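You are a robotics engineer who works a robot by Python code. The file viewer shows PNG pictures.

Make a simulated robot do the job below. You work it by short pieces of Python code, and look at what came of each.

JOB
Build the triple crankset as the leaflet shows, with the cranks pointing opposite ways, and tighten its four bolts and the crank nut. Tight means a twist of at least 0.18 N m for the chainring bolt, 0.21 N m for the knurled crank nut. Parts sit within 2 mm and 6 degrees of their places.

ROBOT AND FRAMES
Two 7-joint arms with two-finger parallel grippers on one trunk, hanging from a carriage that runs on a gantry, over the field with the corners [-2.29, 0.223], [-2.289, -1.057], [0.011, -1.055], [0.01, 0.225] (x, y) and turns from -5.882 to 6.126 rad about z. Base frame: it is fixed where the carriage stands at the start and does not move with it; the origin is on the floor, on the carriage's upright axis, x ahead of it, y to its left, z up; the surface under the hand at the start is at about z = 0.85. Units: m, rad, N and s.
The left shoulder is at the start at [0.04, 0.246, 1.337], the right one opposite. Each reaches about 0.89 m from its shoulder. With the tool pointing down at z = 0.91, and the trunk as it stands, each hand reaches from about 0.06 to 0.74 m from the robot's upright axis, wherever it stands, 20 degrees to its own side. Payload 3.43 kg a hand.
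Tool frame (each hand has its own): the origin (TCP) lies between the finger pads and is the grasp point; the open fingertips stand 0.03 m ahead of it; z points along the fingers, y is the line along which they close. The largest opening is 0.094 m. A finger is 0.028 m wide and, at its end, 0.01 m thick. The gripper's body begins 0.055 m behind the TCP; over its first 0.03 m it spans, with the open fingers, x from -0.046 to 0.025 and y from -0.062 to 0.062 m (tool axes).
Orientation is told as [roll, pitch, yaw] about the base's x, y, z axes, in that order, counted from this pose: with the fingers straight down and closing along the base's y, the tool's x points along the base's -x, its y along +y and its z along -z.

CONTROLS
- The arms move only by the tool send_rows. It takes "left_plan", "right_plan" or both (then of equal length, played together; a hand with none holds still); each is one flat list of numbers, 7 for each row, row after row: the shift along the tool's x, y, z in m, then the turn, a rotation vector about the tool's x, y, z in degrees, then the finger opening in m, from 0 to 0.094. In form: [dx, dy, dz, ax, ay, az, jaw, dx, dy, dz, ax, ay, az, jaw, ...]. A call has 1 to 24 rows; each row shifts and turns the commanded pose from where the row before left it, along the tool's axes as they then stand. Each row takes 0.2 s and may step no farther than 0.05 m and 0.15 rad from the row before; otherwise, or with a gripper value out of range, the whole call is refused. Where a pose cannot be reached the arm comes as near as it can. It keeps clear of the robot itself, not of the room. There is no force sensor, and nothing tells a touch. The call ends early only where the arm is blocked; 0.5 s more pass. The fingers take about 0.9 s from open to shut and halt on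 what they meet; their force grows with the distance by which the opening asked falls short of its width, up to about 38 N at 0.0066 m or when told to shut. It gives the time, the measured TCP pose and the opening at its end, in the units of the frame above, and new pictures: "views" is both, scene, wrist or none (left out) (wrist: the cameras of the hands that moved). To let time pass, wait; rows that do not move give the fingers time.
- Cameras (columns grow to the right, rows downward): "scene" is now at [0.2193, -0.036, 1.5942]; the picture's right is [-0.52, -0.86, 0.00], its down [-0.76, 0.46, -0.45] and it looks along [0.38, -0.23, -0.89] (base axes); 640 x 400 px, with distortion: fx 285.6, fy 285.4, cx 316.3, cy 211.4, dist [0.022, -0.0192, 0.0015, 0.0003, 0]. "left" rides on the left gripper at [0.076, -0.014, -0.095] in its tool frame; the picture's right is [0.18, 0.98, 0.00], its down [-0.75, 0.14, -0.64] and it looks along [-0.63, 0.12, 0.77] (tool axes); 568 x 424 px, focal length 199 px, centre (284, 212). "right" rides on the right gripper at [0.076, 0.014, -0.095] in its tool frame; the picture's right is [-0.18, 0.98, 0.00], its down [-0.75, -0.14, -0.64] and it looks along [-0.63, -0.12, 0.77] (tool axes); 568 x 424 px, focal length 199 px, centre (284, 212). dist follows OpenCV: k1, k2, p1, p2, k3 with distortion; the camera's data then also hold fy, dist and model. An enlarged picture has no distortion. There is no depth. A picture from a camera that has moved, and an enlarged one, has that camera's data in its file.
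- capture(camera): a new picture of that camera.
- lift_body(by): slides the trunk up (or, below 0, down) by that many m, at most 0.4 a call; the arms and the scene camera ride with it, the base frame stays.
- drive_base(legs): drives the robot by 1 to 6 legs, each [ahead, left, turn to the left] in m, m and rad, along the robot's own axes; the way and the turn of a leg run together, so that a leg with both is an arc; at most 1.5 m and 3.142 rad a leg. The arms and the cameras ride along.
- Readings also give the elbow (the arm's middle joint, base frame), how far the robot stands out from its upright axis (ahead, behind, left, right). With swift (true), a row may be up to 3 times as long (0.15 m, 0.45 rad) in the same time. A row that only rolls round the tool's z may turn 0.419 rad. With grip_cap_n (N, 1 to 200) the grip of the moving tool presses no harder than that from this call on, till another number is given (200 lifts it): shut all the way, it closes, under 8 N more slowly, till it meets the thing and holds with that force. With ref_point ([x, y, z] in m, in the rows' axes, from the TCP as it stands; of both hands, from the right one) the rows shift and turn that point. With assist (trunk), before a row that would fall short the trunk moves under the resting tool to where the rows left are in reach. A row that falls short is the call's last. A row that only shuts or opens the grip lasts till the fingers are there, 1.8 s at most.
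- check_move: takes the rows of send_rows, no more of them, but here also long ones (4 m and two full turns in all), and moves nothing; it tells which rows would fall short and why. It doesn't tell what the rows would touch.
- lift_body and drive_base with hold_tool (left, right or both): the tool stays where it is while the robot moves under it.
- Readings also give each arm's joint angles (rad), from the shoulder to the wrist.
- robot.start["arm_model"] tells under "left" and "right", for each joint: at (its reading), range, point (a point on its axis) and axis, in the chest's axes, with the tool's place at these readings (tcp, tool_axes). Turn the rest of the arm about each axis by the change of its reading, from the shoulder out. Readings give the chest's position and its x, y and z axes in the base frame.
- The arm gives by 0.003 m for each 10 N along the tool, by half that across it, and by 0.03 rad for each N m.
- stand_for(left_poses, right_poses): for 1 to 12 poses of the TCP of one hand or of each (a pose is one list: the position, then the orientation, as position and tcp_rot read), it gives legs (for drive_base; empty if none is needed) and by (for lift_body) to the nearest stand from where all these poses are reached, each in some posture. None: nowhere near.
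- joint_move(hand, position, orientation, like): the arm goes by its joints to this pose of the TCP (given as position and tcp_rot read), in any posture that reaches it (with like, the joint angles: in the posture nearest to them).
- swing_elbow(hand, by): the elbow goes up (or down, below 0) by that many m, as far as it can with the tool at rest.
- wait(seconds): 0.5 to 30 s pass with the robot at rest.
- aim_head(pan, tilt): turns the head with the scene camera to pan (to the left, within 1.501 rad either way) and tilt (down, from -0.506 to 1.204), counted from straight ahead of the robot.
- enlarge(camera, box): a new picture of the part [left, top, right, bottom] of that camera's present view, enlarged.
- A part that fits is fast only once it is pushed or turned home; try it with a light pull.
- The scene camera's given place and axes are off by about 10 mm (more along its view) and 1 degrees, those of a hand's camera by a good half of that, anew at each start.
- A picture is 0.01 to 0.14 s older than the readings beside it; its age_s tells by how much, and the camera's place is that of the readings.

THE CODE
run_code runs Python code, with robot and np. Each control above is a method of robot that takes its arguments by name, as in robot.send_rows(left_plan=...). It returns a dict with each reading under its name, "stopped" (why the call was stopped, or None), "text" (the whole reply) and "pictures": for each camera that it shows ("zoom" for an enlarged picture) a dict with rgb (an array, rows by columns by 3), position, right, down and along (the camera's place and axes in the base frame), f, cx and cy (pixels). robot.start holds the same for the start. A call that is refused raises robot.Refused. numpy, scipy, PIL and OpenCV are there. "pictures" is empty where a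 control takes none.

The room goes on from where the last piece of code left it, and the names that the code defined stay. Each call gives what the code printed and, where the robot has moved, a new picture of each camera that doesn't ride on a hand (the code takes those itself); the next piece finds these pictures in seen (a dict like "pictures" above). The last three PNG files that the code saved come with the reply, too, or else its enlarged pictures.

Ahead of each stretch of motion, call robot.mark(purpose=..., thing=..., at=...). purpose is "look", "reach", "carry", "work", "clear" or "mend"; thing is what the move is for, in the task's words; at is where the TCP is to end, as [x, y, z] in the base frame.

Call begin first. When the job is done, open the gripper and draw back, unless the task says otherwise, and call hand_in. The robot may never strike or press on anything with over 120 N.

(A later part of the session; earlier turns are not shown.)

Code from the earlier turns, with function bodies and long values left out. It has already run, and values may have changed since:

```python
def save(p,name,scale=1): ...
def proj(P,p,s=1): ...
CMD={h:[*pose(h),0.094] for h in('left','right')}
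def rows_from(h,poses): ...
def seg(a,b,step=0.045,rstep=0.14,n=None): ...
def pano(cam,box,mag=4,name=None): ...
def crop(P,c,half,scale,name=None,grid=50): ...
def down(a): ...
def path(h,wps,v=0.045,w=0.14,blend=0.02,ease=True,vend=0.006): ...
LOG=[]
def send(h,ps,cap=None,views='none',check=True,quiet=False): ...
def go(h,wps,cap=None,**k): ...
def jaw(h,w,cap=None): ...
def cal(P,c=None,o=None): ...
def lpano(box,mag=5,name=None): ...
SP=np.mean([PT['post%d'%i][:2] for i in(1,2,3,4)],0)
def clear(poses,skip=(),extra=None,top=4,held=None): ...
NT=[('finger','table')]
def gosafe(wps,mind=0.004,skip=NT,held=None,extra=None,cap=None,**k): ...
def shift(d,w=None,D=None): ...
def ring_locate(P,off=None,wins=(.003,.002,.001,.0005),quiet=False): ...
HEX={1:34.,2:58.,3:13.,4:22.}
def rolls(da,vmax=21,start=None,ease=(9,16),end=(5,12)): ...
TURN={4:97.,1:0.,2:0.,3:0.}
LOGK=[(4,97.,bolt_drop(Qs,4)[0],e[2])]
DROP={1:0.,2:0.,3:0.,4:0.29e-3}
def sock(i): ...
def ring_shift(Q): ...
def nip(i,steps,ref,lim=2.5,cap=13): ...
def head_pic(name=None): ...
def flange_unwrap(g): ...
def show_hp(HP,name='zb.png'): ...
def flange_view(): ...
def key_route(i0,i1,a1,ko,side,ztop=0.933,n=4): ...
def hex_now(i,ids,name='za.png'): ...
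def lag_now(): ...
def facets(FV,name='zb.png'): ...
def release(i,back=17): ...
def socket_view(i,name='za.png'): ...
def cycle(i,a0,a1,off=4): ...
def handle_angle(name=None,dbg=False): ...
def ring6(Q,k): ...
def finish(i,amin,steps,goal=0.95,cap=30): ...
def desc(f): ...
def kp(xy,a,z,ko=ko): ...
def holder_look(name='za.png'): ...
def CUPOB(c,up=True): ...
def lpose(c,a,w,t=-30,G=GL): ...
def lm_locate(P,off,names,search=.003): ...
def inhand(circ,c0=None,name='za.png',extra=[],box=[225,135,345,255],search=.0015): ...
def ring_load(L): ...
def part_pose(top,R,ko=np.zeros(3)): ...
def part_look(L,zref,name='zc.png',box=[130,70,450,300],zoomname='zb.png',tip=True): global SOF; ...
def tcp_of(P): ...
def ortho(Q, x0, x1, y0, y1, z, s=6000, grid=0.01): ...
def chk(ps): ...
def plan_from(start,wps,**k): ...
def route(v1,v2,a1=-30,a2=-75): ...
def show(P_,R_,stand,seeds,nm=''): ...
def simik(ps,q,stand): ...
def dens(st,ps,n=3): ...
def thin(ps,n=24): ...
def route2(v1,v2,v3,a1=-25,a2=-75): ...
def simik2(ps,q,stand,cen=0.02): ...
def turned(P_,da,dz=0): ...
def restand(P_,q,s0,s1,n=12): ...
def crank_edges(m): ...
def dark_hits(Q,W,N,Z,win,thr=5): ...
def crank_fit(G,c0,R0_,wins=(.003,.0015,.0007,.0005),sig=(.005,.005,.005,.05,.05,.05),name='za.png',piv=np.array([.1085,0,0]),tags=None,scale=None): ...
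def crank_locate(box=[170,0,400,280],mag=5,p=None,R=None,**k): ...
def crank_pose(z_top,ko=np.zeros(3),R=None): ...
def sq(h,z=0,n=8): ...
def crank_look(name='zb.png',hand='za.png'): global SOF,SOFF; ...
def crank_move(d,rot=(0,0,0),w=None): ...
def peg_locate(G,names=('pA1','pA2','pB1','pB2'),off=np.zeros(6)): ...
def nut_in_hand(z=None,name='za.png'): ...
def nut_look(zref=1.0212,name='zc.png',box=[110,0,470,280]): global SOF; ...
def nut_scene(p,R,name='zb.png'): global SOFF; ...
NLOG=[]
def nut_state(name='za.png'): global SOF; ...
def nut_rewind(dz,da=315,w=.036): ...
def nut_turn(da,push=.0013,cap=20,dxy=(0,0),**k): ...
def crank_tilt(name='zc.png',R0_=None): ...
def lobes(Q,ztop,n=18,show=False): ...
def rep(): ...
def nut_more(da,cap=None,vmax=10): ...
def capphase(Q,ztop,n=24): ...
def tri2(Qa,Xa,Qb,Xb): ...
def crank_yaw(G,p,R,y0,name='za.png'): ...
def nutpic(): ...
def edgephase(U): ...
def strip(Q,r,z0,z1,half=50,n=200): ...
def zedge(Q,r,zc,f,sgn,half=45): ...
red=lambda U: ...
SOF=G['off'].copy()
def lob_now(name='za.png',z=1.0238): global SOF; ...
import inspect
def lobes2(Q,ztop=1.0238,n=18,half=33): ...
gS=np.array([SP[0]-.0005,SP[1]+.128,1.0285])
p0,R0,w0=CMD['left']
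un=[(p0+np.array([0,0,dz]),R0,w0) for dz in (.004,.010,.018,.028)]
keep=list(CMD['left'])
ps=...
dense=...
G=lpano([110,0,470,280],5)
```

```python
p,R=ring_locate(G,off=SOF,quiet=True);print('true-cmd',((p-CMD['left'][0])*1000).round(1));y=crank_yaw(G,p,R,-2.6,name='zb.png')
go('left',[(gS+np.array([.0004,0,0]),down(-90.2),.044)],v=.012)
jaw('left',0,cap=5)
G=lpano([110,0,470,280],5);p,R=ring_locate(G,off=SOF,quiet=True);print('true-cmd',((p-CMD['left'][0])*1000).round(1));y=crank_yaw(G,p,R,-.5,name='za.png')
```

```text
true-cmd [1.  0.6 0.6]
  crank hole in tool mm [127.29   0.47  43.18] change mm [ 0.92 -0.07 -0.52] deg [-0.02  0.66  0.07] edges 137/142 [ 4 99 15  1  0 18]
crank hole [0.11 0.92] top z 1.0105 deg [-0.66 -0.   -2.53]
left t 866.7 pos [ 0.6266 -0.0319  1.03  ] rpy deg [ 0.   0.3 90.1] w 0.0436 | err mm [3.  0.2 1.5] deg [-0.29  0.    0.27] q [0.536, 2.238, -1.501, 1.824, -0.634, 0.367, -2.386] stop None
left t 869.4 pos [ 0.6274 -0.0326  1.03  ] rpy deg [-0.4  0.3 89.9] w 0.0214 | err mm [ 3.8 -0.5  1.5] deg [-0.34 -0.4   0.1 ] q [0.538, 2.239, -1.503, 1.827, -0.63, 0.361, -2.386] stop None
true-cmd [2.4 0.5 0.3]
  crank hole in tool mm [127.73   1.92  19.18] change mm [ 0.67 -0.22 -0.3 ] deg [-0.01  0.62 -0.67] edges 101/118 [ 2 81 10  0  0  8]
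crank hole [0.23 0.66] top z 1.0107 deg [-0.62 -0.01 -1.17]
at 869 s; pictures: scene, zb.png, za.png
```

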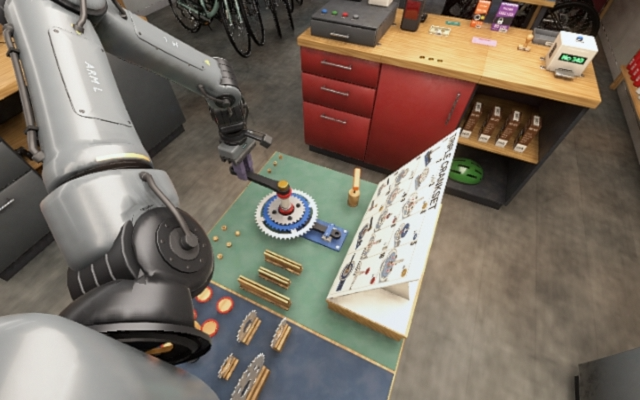

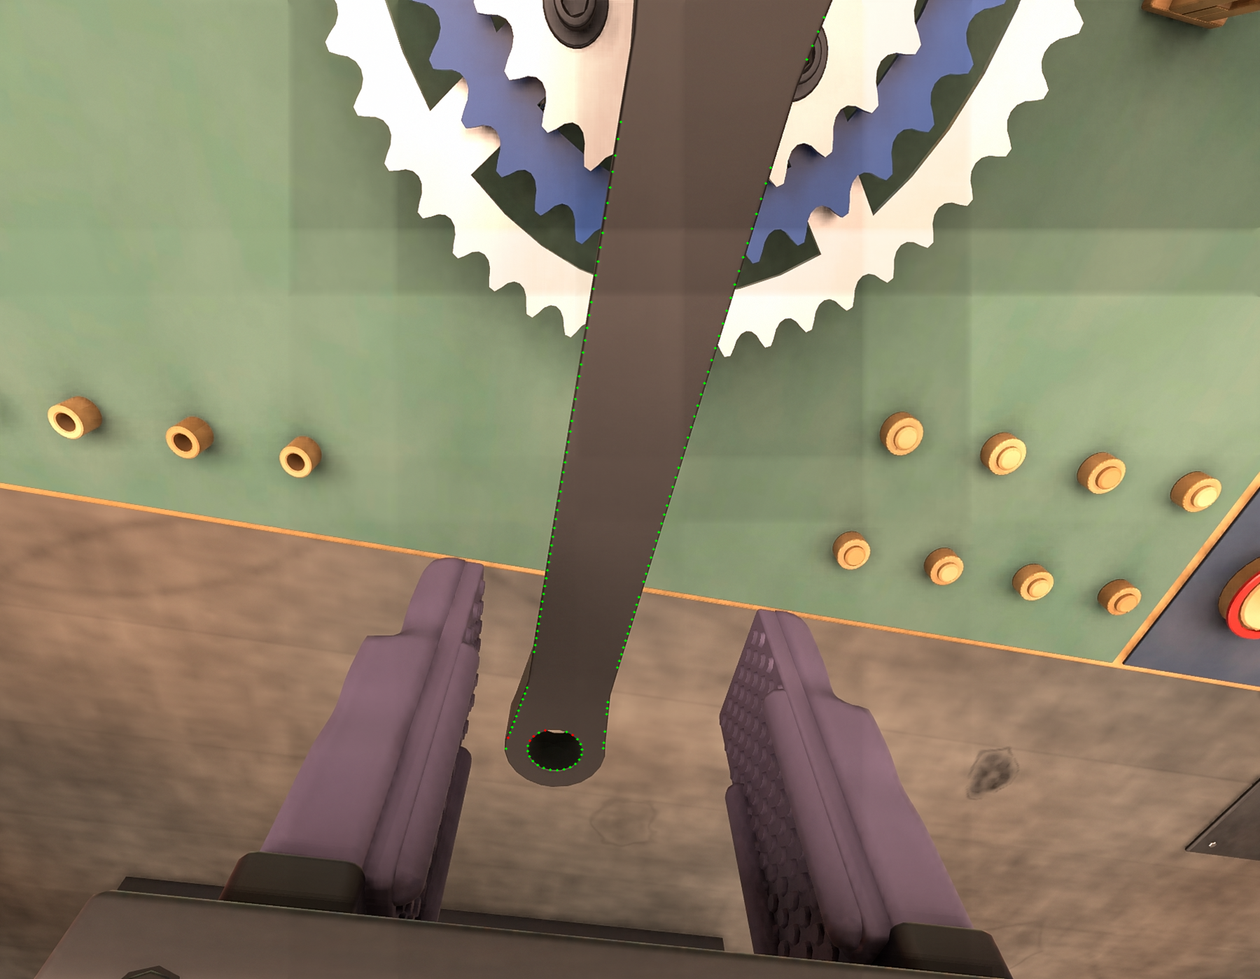

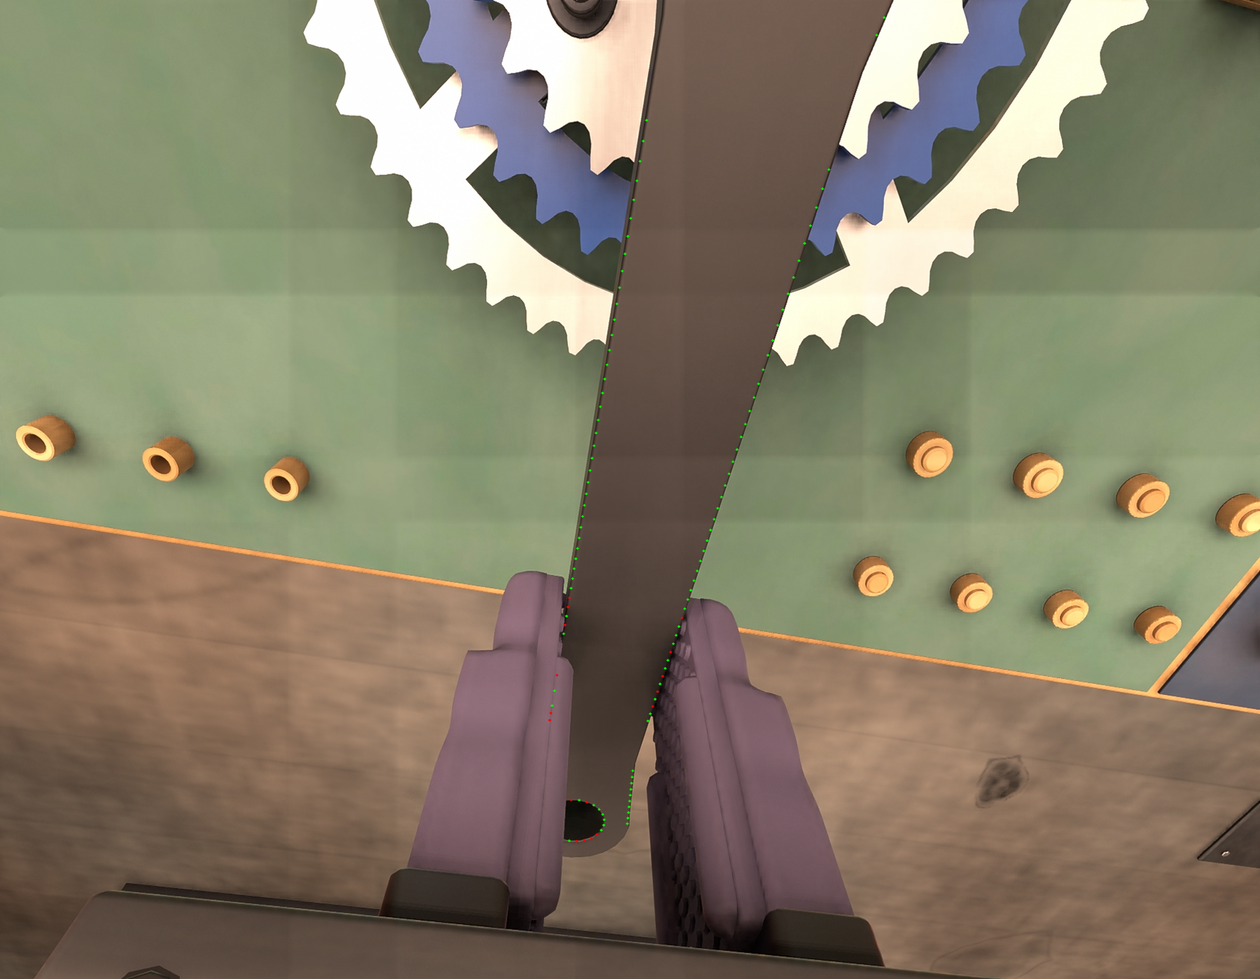

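```python
send('left',[shift((-.001,0,0)),shift((-.002,0,0))])
G=lpano([110,0,470,280],5);p,R=ring_locate(G,off=SOF,quiet=True);print('true-cmd',((p-CMD['left'][0])*1000).round(1));y=crank_yaw(G,p,R,-.5,name='za.png')
```

```text
left t 870.2 pos [ 0.6247 -0.0318  1.0286] rpy deg [-0.5  0.2 90. ] w 0.0214 | err mm [3.1 0.3 0.1] deg [-0.23 -0.52  0.16] q [0.539, 2.244, -1.506, 1.836, -0.625, 0.354, -2.381] stop None
true-cmd [2.4 0.4 0.5]
  crank hole in tool mm [128.05   0.54  19.22] change mm [ 0.27 -0.15 -0.4 ] deg [0.   0.41 0.19] edges 101/122 [ 2 82  9  0  0  8]
crank hole [0.15 0.27] top z 1.0106 deg [-0.41  0.   -0.31]
at 870 s; pictures: scene, za.png
```

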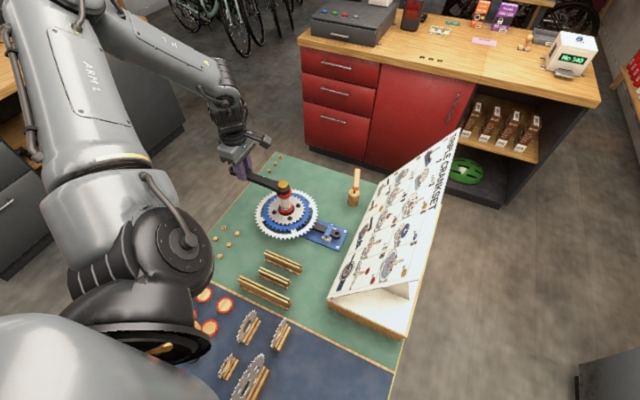

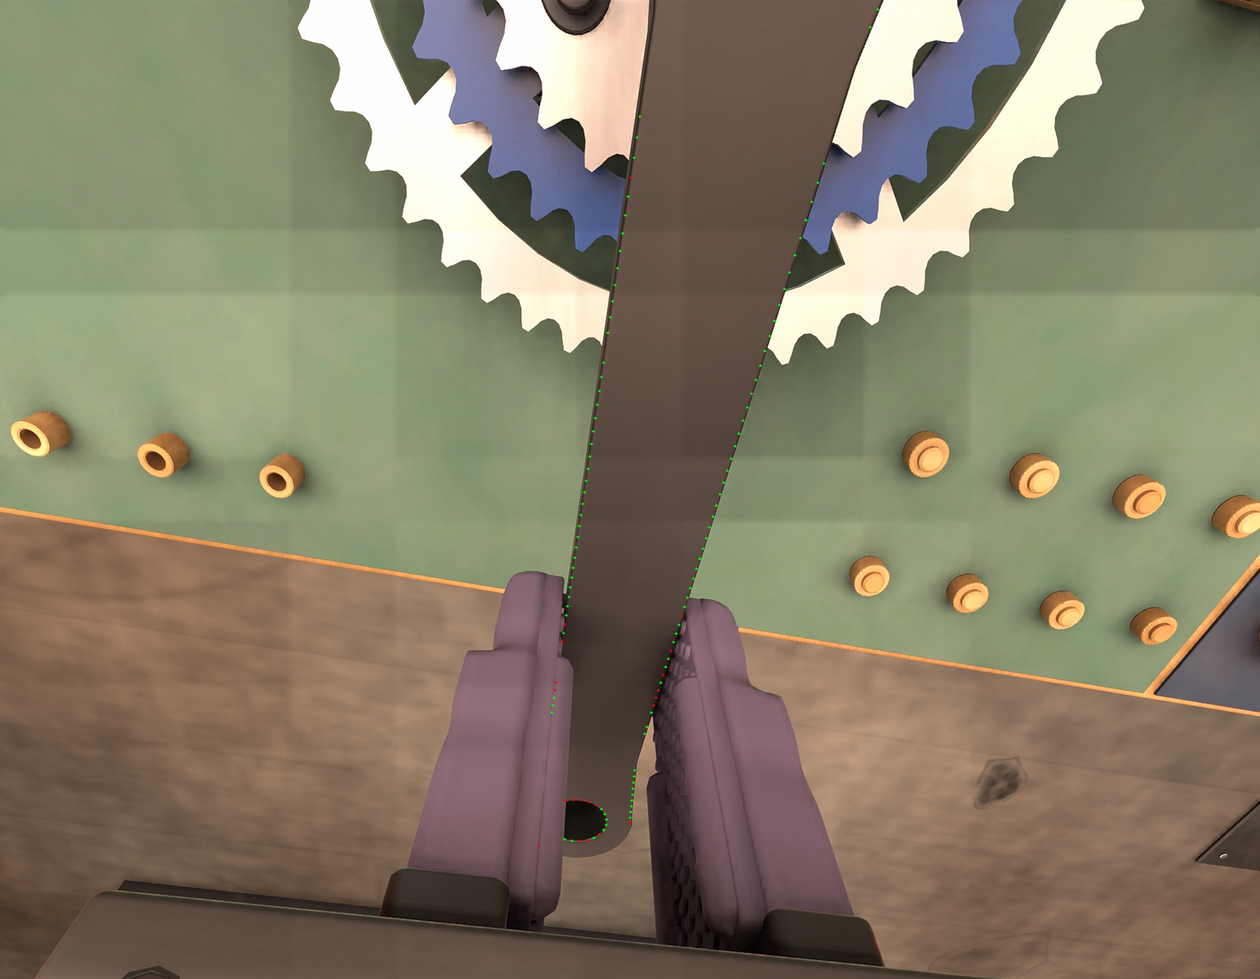

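```python
endp=np.array([.53,-.11,1.18])
robot.mark(purpose='clear',thing='left crank',at=[float(x) for x in endp])
p0,R0,w0=CMD['left']
send('left',[(p0,R0,.046)],cap=200,check=False,quiet=True)
gosafe([(p0+np.array([0,0,.06]),R0,.066),(endp,down(-95),.094)],skip=(),mind=.003,v=.04,blend=.025)
G=lpano([60,0,500,300],4);save(G,'za.png')
S=pano('scene',[215,145,365,255],6,'zb.png')
```

```text
clearance mm: finger/crankseat 9.5@0, bump/crankseat 79.2@0, body/crankseat 81.2@0, finger/cupBseat 94.4@0
left t 873.1 pos [ 0.5318 -0.1092  1.1796] rpy deg [-0.5  0.2 85.4] w 0.0943 | err mm [ 1.8  0.8 -0.4] deg [-0.27 -0.44  0.37] q [0.93, 2.564, -1.105, 2.272, -1.258, 0.44, -2.354] stop None
at 873 s; pictures: scene, za.png, zb.png
```

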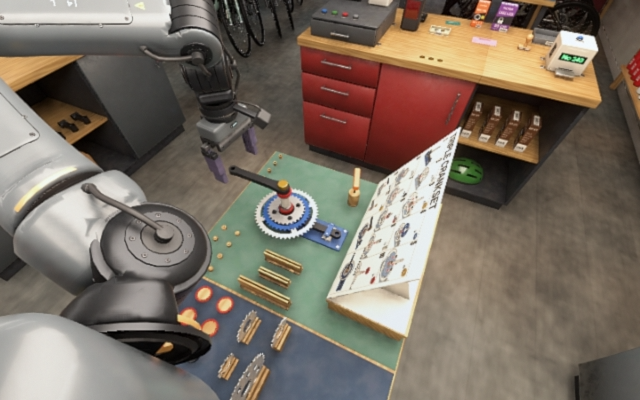

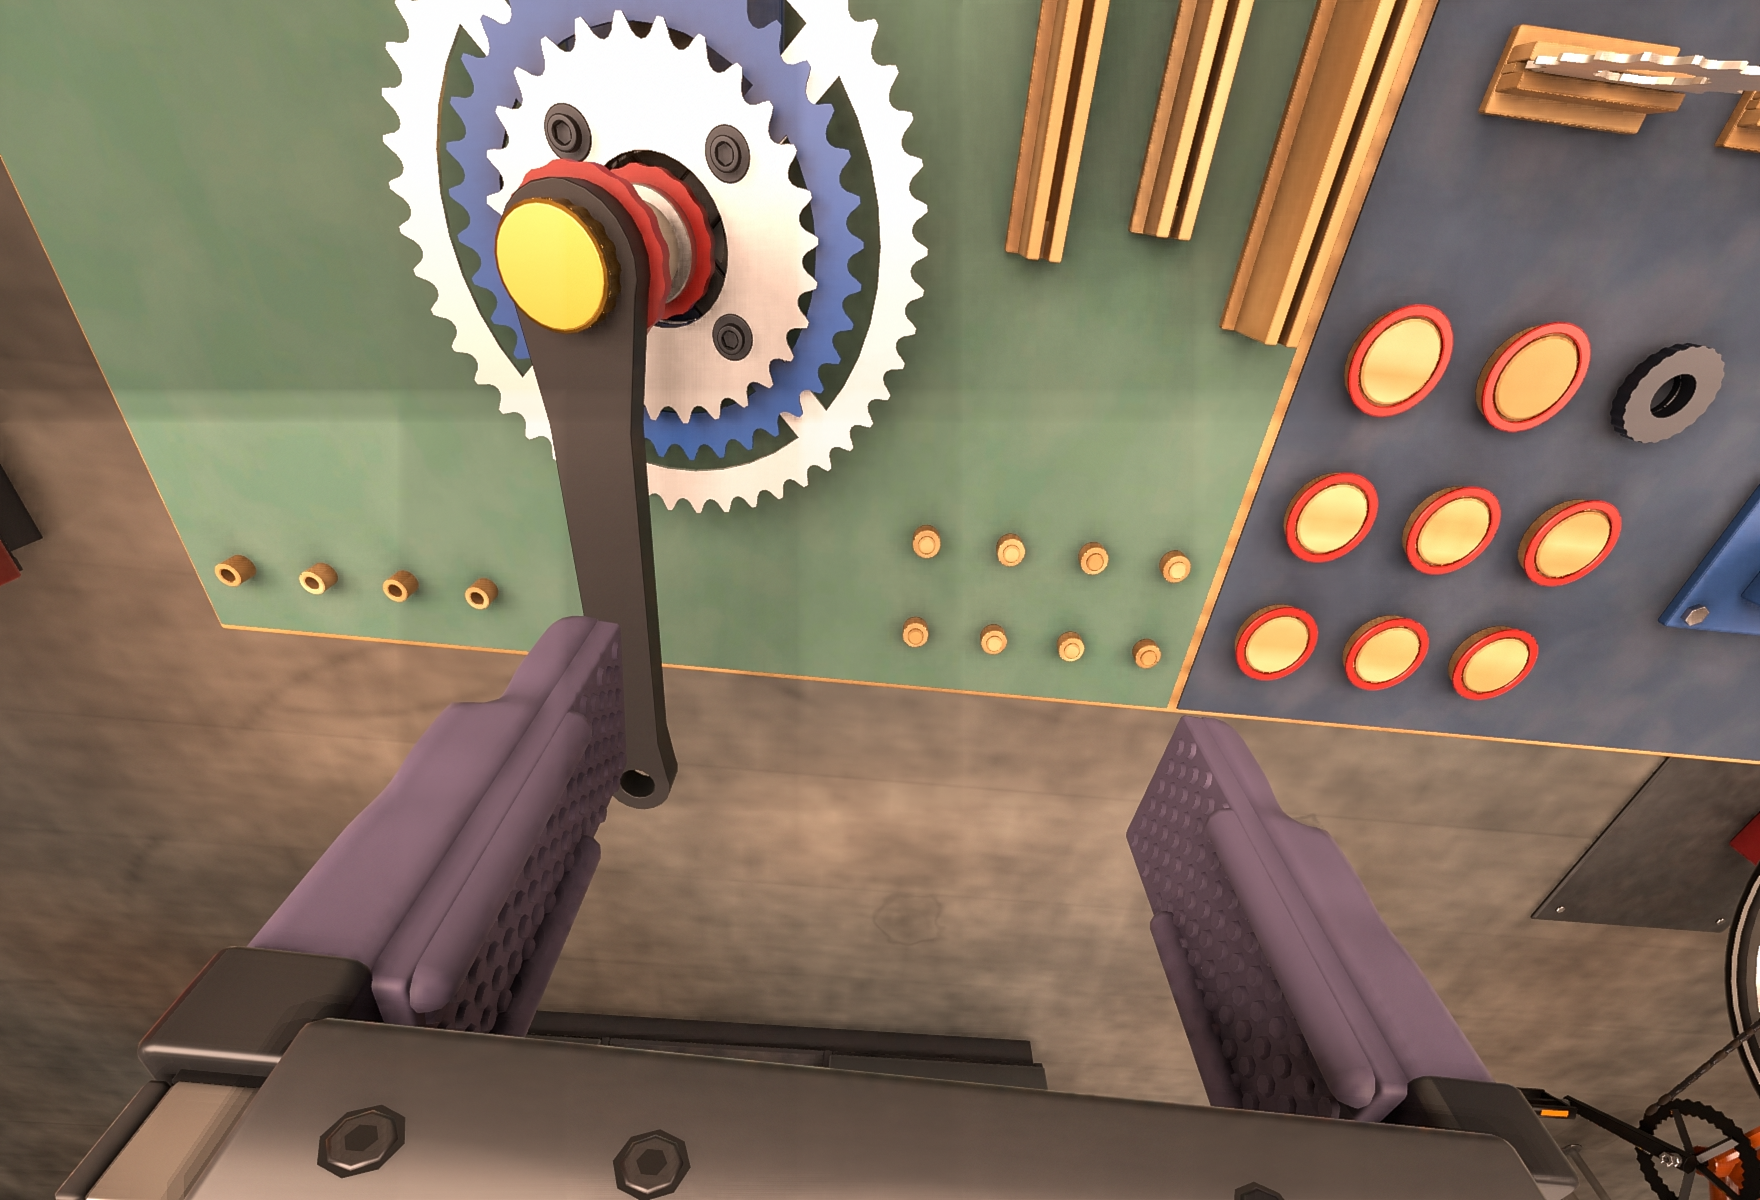

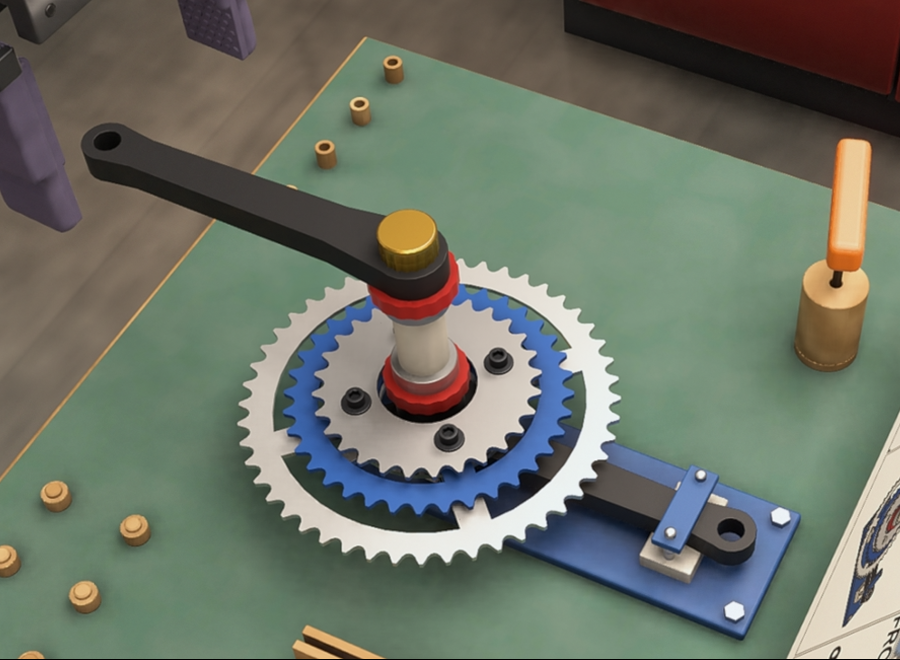

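```python
G=lpano([110,0,470,280],5);p,R=ring_locate(G,off=SOF,quiet=True);print('true-cmd',((p-CMD['left'][0])*1000).round(1));y=crank_yaw(G,p,R,-.3,name='za.png')
L=pano('scene',[320,120,470,345],6,'zb.png')
```

```text
true-cmd [-0.2  0.3 -0.6]
  crank hole in tool mm [ 42.17 -96.03 170.83] change mm [-0.28  0.12 -1.37] deg [1.28 0.08 0.22] edges 142/163 [32 79 11  1  9 10]
crank hole [-0.13 -0.28] top z 1.0096 deg [-0.08  1.28 -0.08]
at 873 s; pictures: za.png, zb.png
```

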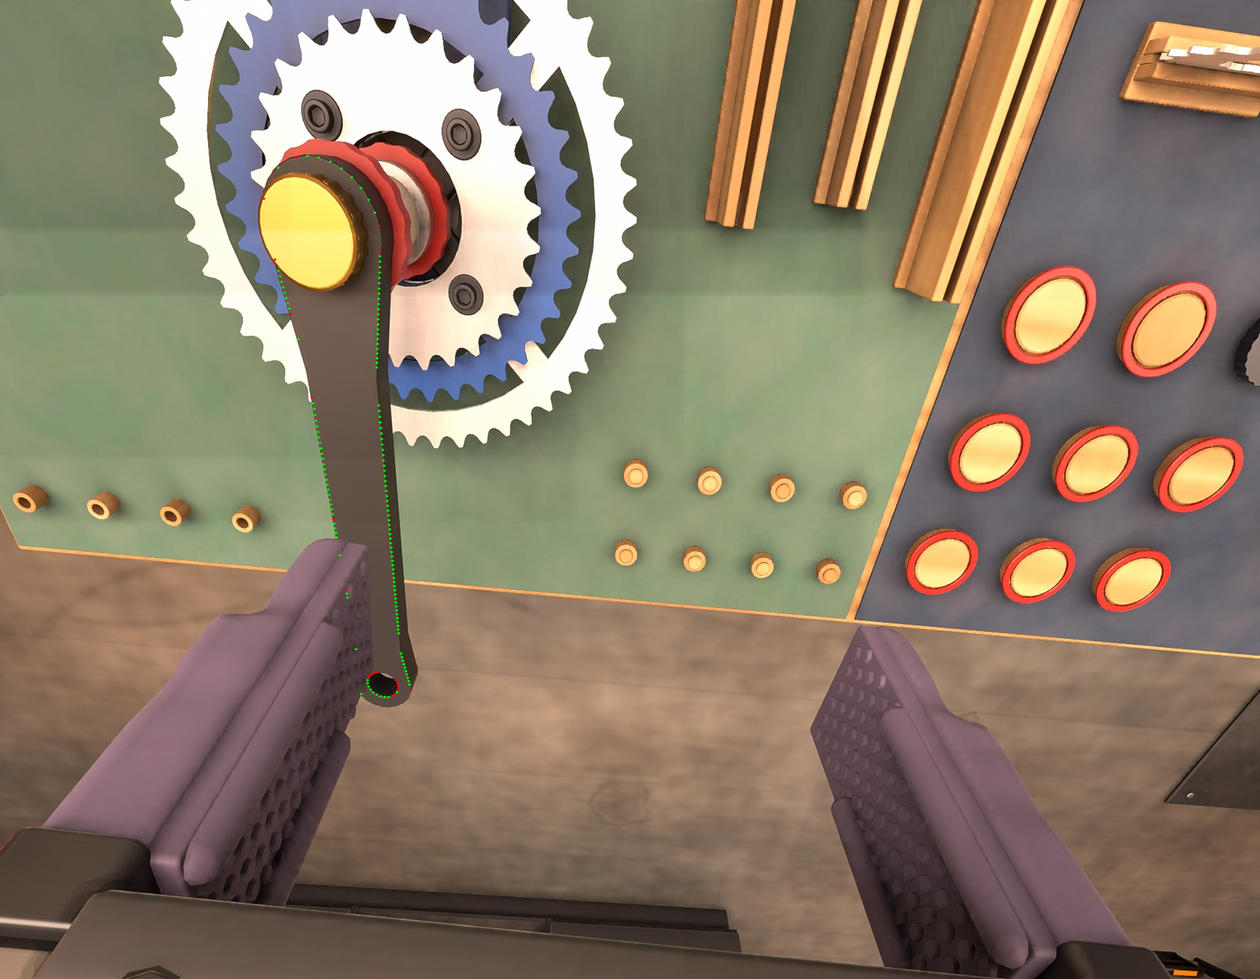

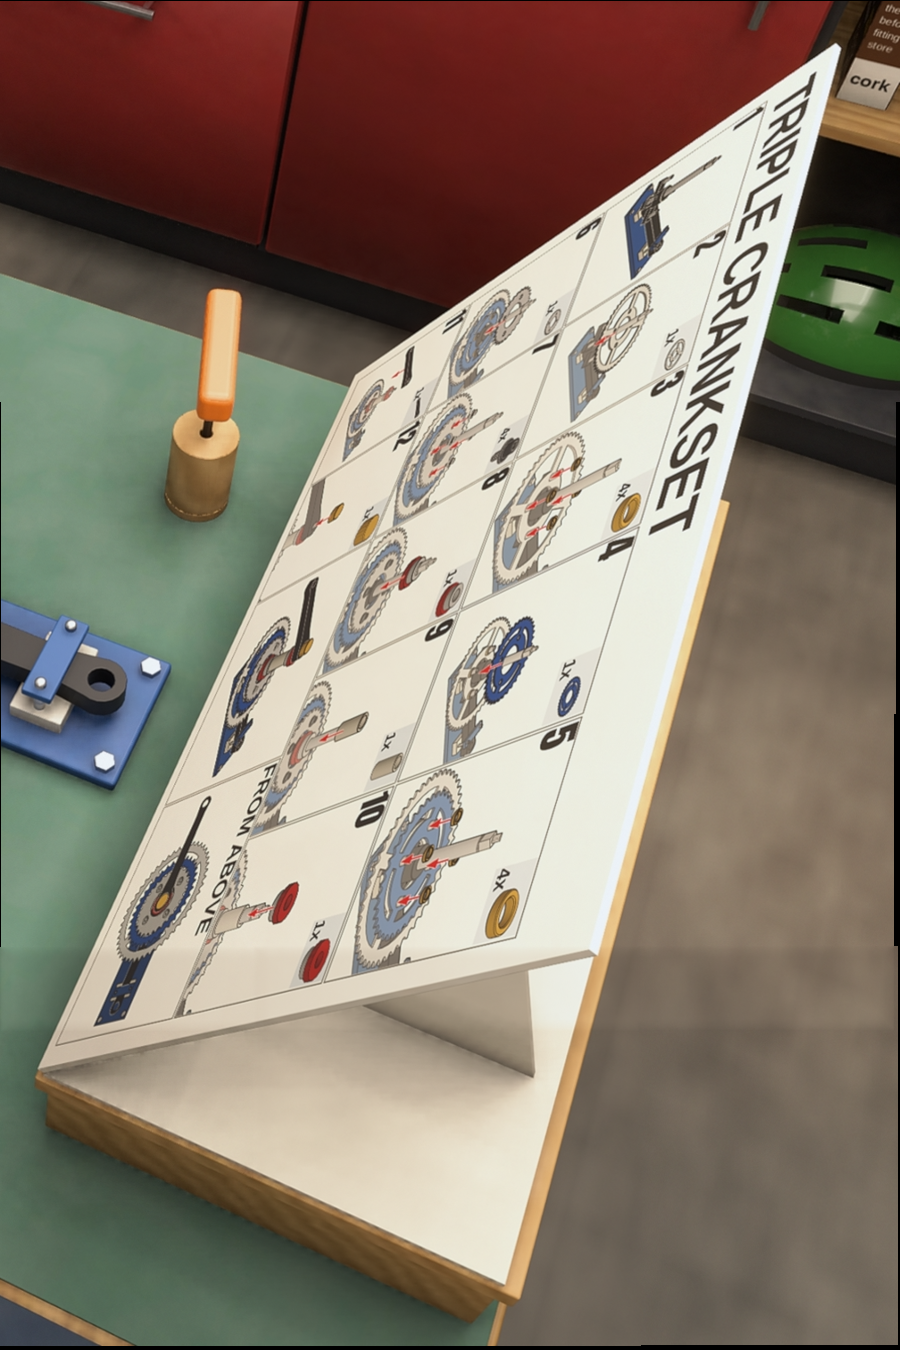

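```python
SOF=G['off'].copy()
Z=lpano([165,25,245,95],6);Z['off']=SOF.copy();Q=cal(Z)
print(lobes(Q,1.0238),lobes2(Q))
crop(Q,proj(Q,np.r_[SP,1.018]),130,3.5,'za.png')
```

```text
(np.float64(3.646706612598841), np.float64(0.3162876288524151), np.float64(0.061579565481225285), np.float64(13.959948877342631)) [ 3.67  0.32  0.06 13.97]
at 873 s; pictures: za.png
```

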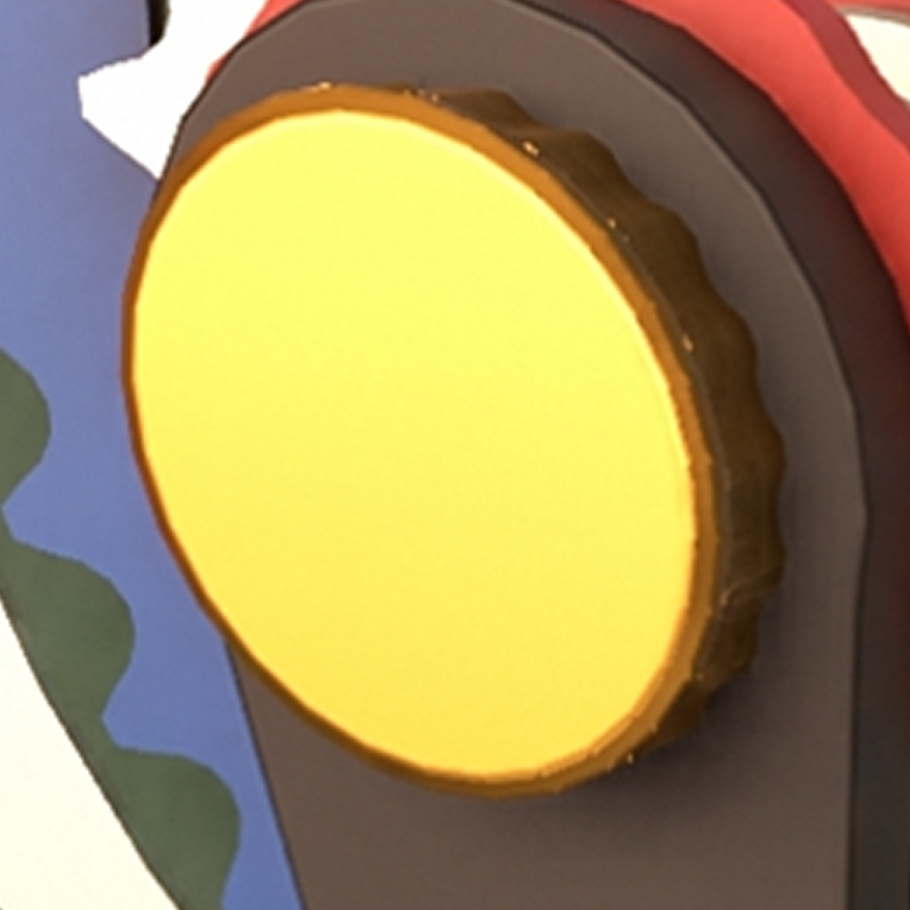

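```python
import re
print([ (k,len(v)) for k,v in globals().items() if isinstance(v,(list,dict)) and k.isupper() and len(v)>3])
rows=[]
for t in LOG:
    m=re.search(r'time: ([\d.]+)',t);p=re.search(r'left_position: (\[.*?\])',t);r=re.search(r'left_tcp_rot: (\[.*?\])',t);w=re.search(r'left_width: ([\d.]+)',t)
    if m and p and r: rows.append([float(m.group(1))]+eval(p.group(1))+eval(r.group(1))+[float(w.group(1))])
rows=np.array(rows);print(rows.shape)
for i,r in enumerate(rows):
    d=np.linalg.norm(r[1:3]-SP)
    if 480<r[0]<790 and .025<d<.06 and r[3]<1.1: print(i,'t %.0f xy %.1f %.1f z %.1f az %.2f w %.4f'%(r[0],*((r[1:3]-SP)*1000),r[3]*1000,(np.degrees(r[6])+360)%360-180,r[7]))
```

```text
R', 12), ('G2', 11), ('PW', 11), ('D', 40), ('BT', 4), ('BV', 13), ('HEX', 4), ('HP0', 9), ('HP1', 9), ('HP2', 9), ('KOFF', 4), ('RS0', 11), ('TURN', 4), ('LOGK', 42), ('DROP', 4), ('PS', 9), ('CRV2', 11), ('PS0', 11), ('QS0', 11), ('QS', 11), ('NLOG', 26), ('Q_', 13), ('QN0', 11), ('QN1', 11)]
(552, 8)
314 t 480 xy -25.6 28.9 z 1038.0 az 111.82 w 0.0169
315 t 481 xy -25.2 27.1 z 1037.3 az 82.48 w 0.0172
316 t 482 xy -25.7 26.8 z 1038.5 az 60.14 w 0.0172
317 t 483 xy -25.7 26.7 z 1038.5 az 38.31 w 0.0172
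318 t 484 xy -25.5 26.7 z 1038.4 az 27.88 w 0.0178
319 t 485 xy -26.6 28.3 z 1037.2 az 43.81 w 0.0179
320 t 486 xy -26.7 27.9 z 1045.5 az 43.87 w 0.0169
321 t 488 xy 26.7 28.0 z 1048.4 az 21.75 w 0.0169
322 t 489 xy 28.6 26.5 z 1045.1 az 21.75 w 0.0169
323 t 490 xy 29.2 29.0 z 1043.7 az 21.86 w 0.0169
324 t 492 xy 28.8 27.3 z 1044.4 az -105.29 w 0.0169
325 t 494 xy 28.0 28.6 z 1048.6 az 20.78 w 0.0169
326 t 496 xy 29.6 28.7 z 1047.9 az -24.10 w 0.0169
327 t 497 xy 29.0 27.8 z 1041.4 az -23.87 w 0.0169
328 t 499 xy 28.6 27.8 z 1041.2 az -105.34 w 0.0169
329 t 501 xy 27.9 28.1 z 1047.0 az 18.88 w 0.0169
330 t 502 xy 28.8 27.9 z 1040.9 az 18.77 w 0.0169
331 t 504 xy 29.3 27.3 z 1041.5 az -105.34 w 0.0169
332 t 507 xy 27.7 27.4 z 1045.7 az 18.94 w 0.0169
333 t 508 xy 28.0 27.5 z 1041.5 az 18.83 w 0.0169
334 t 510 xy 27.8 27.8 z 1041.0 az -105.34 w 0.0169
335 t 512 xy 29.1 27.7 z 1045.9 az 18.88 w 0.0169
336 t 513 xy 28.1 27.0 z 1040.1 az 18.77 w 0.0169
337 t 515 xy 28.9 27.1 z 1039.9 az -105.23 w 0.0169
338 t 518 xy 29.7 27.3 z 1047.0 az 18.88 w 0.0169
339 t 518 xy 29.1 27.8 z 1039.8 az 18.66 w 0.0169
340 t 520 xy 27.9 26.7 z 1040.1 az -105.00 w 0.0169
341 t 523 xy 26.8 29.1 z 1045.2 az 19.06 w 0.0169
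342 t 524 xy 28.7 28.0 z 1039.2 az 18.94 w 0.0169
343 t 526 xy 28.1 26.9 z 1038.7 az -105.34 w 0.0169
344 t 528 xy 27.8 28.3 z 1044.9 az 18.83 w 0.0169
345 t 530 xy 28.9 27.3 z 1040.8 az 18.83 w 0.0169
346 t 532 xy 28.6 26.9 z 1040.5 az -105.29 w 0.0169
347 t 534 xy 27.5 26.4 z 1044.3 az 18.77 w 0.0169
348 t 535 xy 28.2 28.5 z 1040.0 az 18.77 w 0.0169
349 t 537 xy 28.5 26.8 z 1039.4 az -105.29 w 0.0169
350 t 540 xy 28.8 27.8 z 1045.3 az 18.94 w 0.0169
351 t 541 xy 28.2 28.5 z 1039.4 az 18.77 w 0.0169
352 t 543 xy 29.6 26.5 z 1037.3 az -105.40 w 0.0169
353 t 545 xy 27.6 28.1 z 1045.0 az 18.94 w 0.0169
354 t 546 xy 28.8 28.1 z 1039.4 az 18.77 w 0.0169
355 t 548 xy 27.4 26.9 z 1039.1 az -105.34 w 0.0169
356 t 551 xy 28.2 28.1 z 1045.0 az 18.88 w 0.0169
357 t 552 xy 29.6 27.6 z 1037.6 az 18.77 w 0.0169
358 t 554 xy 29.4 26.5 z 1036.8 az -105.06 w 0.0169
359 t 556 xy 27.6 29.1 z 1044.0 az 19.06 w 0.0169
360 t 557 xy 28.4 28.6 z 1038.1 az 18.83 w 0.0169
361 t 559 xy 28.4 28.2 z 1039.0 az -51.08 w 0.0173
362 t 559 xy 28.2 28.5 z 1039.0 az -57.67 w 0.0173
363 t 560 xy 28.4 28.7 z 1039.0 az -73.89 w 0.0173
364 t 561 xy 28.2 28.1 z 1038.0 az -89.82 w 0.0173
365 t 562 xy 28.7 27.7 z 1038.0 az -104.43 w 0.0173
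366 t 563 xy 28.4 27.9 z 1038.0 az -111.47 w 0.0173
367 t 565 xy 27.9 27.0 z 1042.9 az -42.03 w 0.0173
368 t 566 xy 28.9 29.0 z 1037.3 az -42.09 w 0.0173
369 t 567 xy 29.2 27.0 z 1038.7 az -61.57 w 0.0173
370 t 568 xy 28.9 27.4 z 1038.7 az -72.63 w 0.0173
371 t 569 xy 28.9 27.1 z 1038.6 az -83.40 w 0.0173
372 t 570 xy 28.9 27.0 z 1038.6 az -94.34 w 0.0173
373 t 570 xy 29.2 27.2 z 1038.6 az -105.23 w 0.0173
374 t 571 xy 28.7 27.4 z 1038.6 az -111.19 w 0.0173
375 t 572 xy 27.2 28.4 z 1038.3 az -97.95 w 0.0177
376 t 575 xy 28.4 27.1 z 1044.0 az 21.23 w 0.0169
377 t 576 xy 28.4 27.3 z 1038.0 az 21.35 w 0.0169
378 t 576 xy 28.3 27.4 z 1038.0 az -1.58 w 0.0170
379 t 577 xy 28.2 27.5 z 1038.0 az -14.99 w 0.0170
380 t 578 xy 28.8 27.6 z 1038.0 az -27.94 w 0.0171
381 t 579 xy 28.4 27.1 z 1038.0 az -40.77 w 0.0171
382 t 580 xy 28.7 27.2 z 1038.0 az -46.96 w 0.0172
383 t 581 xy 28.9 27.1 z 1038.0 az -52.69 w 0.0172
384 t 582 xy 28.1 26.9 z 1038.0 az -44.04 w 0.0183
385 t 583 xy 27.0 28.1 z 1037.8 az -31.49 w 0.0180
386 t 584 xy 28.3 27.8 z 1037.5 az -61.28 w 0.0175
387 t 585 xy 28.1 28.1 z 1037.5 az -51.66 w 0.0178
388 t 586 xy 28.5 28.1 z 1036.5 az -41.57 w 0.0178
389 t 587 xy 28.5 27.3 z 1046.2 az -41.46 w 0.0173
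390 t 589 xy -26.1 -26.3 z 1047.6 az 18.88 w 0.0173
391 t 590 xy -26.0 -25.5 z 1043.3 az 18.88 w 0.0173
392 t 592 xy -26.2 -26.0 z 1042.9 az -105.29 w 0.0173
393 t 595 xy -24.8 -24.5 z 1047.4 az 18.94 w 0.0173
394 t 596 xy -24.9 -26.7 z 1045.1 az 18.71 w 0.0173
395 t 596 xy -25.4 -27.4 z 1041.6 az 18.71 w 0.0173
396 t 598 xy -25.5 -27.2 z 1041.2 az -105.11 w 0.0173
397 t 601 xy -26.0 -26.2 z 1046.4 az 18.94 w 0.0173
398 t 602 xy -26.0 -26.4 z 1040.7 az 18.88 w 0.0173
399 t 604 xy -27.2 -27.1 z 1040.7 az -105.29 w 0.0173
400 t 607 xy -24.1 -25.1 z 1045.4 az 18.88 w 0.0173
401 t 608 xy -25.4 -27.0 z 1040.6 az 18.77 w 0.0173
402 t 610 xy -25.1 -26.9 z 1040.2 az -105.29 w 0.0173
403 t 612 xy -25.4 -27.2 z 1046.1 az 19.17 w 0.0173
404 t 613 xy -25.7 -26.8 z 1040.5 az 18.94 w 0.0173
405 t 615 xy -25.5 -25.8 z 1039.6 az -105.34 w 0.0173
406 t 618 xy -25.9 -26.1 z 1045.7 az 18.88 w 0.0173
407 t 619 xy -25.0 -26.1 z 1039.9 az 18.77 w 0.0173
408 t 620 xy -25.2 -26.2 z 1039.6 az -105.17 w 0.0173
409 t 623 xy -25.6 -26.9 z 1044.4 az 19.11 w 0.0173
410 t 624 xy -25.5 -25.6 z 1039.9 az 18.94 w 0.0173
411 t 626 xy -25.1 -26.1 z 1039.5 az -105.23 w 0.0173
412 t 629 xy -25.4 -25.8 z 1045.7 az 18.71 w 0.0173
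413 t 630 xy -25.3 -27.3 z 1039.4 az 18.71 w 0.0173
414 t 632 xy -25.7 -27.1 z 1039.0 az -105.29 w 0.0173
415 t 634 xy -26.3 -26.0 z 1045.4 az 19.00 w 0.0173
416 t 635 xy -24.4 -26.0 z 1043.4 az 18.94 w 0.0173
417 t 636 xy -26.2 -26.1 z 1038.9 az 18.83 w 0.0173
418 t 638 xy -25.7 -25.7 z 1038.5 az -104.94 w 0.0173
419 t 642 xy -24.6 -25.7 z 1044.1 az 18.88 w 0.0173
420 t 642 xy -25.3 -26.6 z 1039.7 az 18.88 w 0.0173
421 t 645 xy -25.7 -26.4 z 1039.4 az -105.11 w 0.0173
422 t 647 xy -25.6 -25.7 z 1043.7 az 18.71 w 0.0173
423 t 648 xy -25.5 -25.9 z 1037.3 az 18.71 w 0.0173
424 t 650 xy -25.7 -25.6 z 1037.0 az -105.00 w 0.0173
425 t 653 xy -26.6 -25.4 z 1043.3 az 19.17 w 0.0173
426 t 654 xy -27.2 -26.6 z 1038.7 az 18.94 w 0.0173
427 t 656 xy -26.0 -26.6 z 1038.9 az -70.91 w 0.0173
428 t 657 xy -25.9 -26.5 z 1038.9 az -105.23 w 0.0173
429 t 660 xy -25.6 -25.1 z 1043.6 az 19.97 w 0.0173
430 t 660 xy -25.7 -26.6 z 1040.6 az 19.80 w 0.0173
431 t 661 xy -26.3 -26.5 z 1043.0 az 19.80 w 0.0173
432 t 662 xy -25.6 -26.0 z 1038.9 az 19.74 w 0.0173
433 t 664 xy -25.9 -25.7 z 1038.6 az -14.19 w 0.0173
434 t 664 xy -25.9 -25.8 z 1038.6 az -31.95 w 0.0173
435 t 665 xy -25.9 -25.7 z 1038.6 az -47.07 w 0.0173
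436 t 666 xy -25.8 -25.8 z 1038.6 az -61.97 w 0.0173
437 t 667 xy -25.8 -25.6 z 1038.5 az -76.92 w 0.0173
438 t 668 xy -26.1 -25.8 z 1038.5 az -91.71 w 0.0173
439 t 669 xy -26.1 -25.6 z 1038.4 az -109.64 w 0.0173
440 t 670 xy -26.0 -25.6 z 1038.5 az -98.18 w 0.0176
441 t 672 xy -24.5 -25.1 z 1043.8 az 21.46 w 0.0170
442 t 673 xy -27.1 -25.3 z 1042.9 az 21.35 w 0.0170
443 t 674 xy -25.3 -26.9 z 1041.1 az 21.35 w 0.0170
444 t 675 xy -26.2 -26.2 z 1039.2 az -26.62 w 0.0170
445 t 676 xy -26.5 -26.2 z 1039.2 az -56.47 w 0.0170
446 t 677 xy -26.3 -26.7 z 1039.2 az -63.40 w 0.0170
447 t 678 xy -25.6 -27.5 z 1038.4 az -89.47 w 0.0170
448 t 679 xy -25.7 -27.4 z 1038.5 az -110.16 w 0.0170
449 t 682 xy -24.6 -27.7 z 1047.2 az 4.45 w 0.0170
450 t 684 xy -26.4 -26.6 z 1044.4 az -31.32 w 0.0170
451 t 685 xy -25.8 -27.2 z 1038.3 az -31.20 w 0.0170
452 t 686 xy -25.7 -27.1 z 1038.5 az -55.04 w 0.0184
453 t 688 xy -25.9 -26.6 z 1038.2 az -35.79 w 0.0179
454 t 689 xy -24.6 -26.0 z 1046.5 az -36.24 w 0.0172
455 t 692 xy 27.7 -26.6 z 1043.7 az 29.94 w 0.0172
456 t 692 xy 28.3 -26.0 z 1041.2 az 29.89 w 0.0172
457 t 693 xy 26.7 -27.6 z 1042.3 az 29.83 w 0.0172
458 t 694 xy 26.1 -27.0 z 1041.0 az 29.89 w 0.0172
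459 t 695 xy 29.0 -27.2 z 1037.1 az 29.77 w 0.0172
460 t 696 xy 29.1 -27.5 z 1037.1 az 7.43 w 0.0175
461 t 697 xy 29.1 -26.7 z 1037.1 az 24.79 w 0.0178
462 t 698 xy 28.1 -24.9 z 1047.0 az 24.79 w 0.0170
at 873 s; pictures: none, as the robot has not moved
```

```python
for e in LOGK:
    try: print([ (np.round(x,2).tolist() if not isinstance(x,dict) else 'pic') for x in e])
    except Exception as ex: print(type(e),str(e)[:200])
print(TURN,DROP,HEX)
```

```text
[4, 97.0, 0.29, -0.0]
[4, 218.5, 0.59, -0.0]
[4, 339.8, 0.95, -0.0]
[4, 459.8, 1.25, -0.0]
[4, 578.5, 1.57, -0.0]
[4, 698.5, 1.9, -0.0]
[4, 818.5, 2.21, -0.0]
[4, 938.5, 2.52, -0.0]
[4, 1058.5, 2.86, -0.0]
[2, 126.0, 0.4, -0.0]
[2, 246.0, 0.76, -0.0]
[2, 366.0, 1.07, -0.0]
[2, 486.0, 1.44, -0.0]
[2, 606.0, 1.77, -0.0]
[2, 726.0, 2.09, -0.0]
[2, 846.0, 2.42, -0.0]
[2, 966.0, 2.74, -0.0]
[2, 1086.0, 3.1, -0.0]
[2, 1206.0, 3.43, -0.0]
<class 'tuple'> (1, 127.0, None, np.float64(-0.000641190042581119))
<class 'tuple'> (1, 184, None, np.float64(-0.003247362155637812))
<class 'tuple'> (1, 312, None, np.float64(-0.0032453096480313803))
<class 'tuple'> (1, 432, None, np.float64(-0.0031567473597778895))
<class 'tuple'> (1, 552, None, np.float64(-0.003149984645437809))
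<class 'tuple'> (1, 672, None, np.float64(-0.003234834577647616))
<class 'tuple'> (1, 792, None, np.float64(-0.0032282356095792997))
<class 'tuple'> (1, 912, None, np.float64(-0.0031171972106669443))
<class 'tuple'> (1, 1032, None, np.float64(-0.003138660386655112))
<class 'tuple'> (1, 1152, None, np.float64(-0.0031828620390846885))
<class 'tuple'> (1, 1272, None, np.float64(-0.003199804776229054))
<class 'tuple'> (1, 1392, None, np.float64(-0.0031459667466693375))
[3, 124.0, 0.38, -0.0]
[3, 244.0, 0.71, -0.0]
[3, 364.0, 1.08, -0.0]
[3, 484.0, 1.41, -0.0]
[3, 604.0, 1.71, -0.0]
[3, 724.0, 2.03, -0.0]
[3, 844.0, 2.32, -0.0]
[3, 964.0, 2.69, -0.0]
[3, 1084.0, 3.05, -0.0]
[3, 1204.0, 3.36, -0.0]
[3, 1324.0, 3.67, -0.0]
{4: 1594, 1: np.float64(1640.5), 2: np.float64(1524.0), 3: 1583.5} {1: 0.00395, 2: 0.00395, 3: 0.0039, 4: 0.0040666666666666655} {1: 33, 2: 58, 3: 19, 4: 22.0}
at 873 s; pictures: none, as the robot has not moved
```

```python
S0=pano('scene',[215,145,365,255],6)
gN=np.r_[SP,1.0445]
robot.mark(purpose='work',thing='knurled crank nut',at=[float(x) for x in gN])
gosafe([(np.r_[SP-[.001,0],1.10],down(-90),.05),(np.r_[SP-[.001,0],1.062],down(-90),.044)],skip=(),mind=.003,v=.04,blend=.025)
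ph,p,R=lob_now('za.png')
```

```text
clearance mm: finger/nutseat 10.1@15, finger/thread 20.0@15, finger/crankseat 21.0@15, finger/spindle 25.3@15
left t 875.3 pos [ 0.6271 -0.1602  1.0628] rpy deg [-0.3 -0.1 90.1] w 0.049 | err mm [ 4.4 -0.1  0.8] deg [ 0.06 -0.29  0.07] q [0.815, 2.122, -1.232, 1.991, -1.114, 0.199, -2.196] stop None
  az -90 phase 3.5 (amp 0.32 rms 0.05 r 13.89) | tcp-axis [ 1.04 -0.02] z 1062.38 true-cmd [ 2.  -0.   0.4] twist 0.07 w 0.0490
at 875 s; pictures: scene, za.png
```

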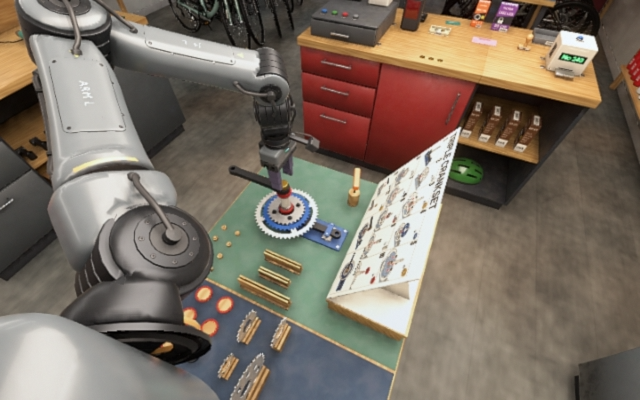

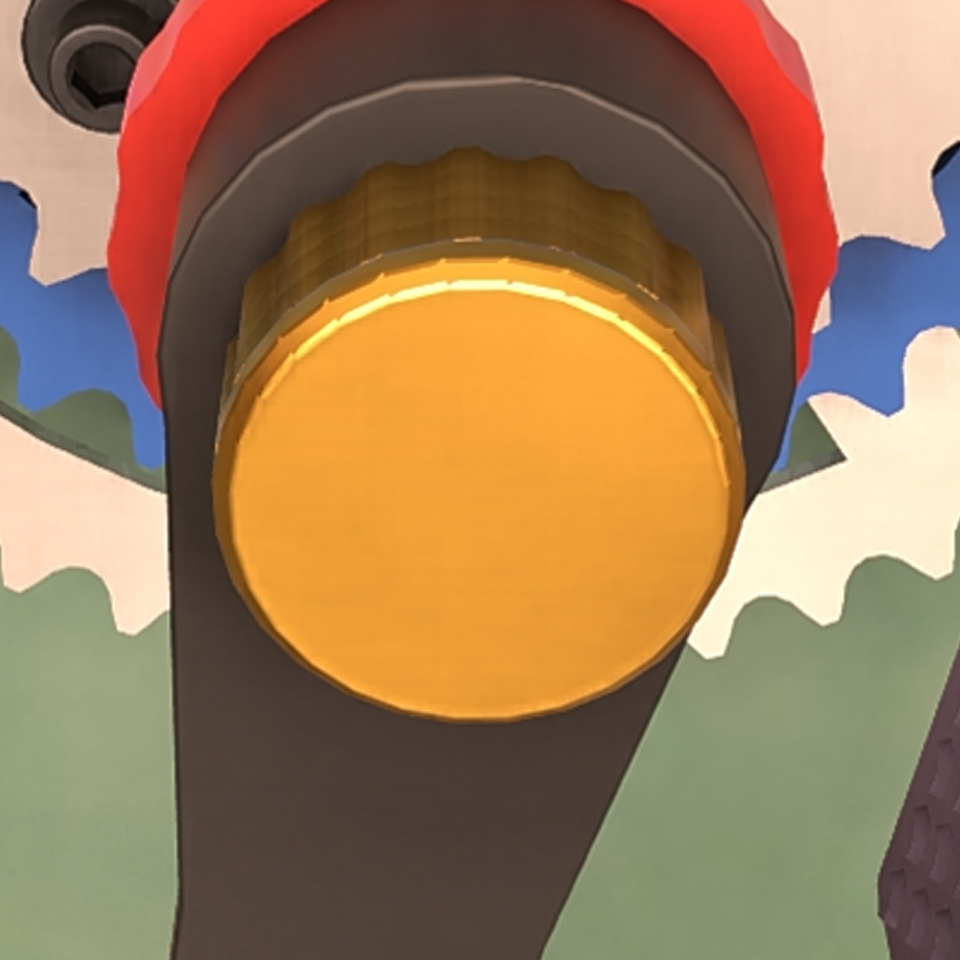

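```python
pN=CMD['left'][0]+np.r_[SP-p[:2],1.0447-p[2]]
go('left',[(pN,down(-90),.036)],v=.01)
jaw('left',0,cap=200)
ph,p,R=lob_now('zb.png');print(lobes2(NLOG[-1][3]))
send('left',rolls(-3,vmax=1.5,ease=(1.5,),end=(1.5,)))
ph,p,R=lob_now('za.png');print(lobes2(NLOG[-1][3]))
def tipshift(A,B,box=(60,100,170,200)):
    l,t,r,b=box;a=A['rgb'][t:b,l:r].astype(np.float32).mean(2);c=B['rgb'][t:b,l:r].astype(np.float32).mean(2)
    f=lambda g:(lambda m:np.array([(m*np.arange(m.shape[1])[None]).sum(),(m*np.arange(m.shape[0])[:,None]).sum()])/m.sum())(np.clip(28-g,0,None))
    return (f(c)-f(a)).round(2)
S1=pano('scene',[215,145,365,255],6)
print(tipshift(S0,S1))
from PIL import Image
Image.fromarray(np.hstack([S0['rgb'][80:330,50:480],S1['rgb'][80:330,50:480]])).resize((1720,500)).save('zb.png')
```

```text
left t 877.0 pos [ 0.6239 -0.1612  1.0448] rpy deg [-0.2 -0.1 90.1] w 0.0412 | err mm [ 2.3 -1.1  0.5] deg [ 0.06 -0.17  0.13] q [0.808, 2.103, -1.274, 1.988, -1.073, 0.173, -2.192] stop None
left t 877.6 pos [ 0.6244 -0.1612  1.0448] rpy deg [-0.3 -0.1 90.1] w 0.0267 | err mm [ 2.8 -1.1  0.5] deg [ 0.06 -0.29  0.13] q [0.808, 2.103, -1.274, 1.988, -1.072, 0.171, -2.192] stop None
  az -90 phase 3.7 (amp 0.33 rms 0.05 r 13.82) | tcp-axis [-0.13  0.23] z 1045.54 true-cmd [1.9 0.2 1.2] twist 0.13 w 0.0267
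[ 3.75  0.33  0.04 13.81]
left t 878.3 pos [ 0.6244 -0.161   1.0448] rpy deg [-0.3  0.1 87.8] w 0.0268 | err mm [ 2.8 -0.9  0.5] deg [-0.07 -0.28  0.83] q [0.803, 2.103, -1.271, 1.988, -1.068, 0.175, -2.231] stop None
  az -93 phase 3.3 (amp 0.33 rms 0.06 r 13.93) | tcp-axis [-0.11  0.26] z 1045.49 true-cmd [1.9 0.2 1.2] twist 0.83 w 0.0268
[ 3.35  0.34  0.05 13.93]
[-1.53 -3.87]
at 878 s; pictures: scene, za.png, zb.png
```

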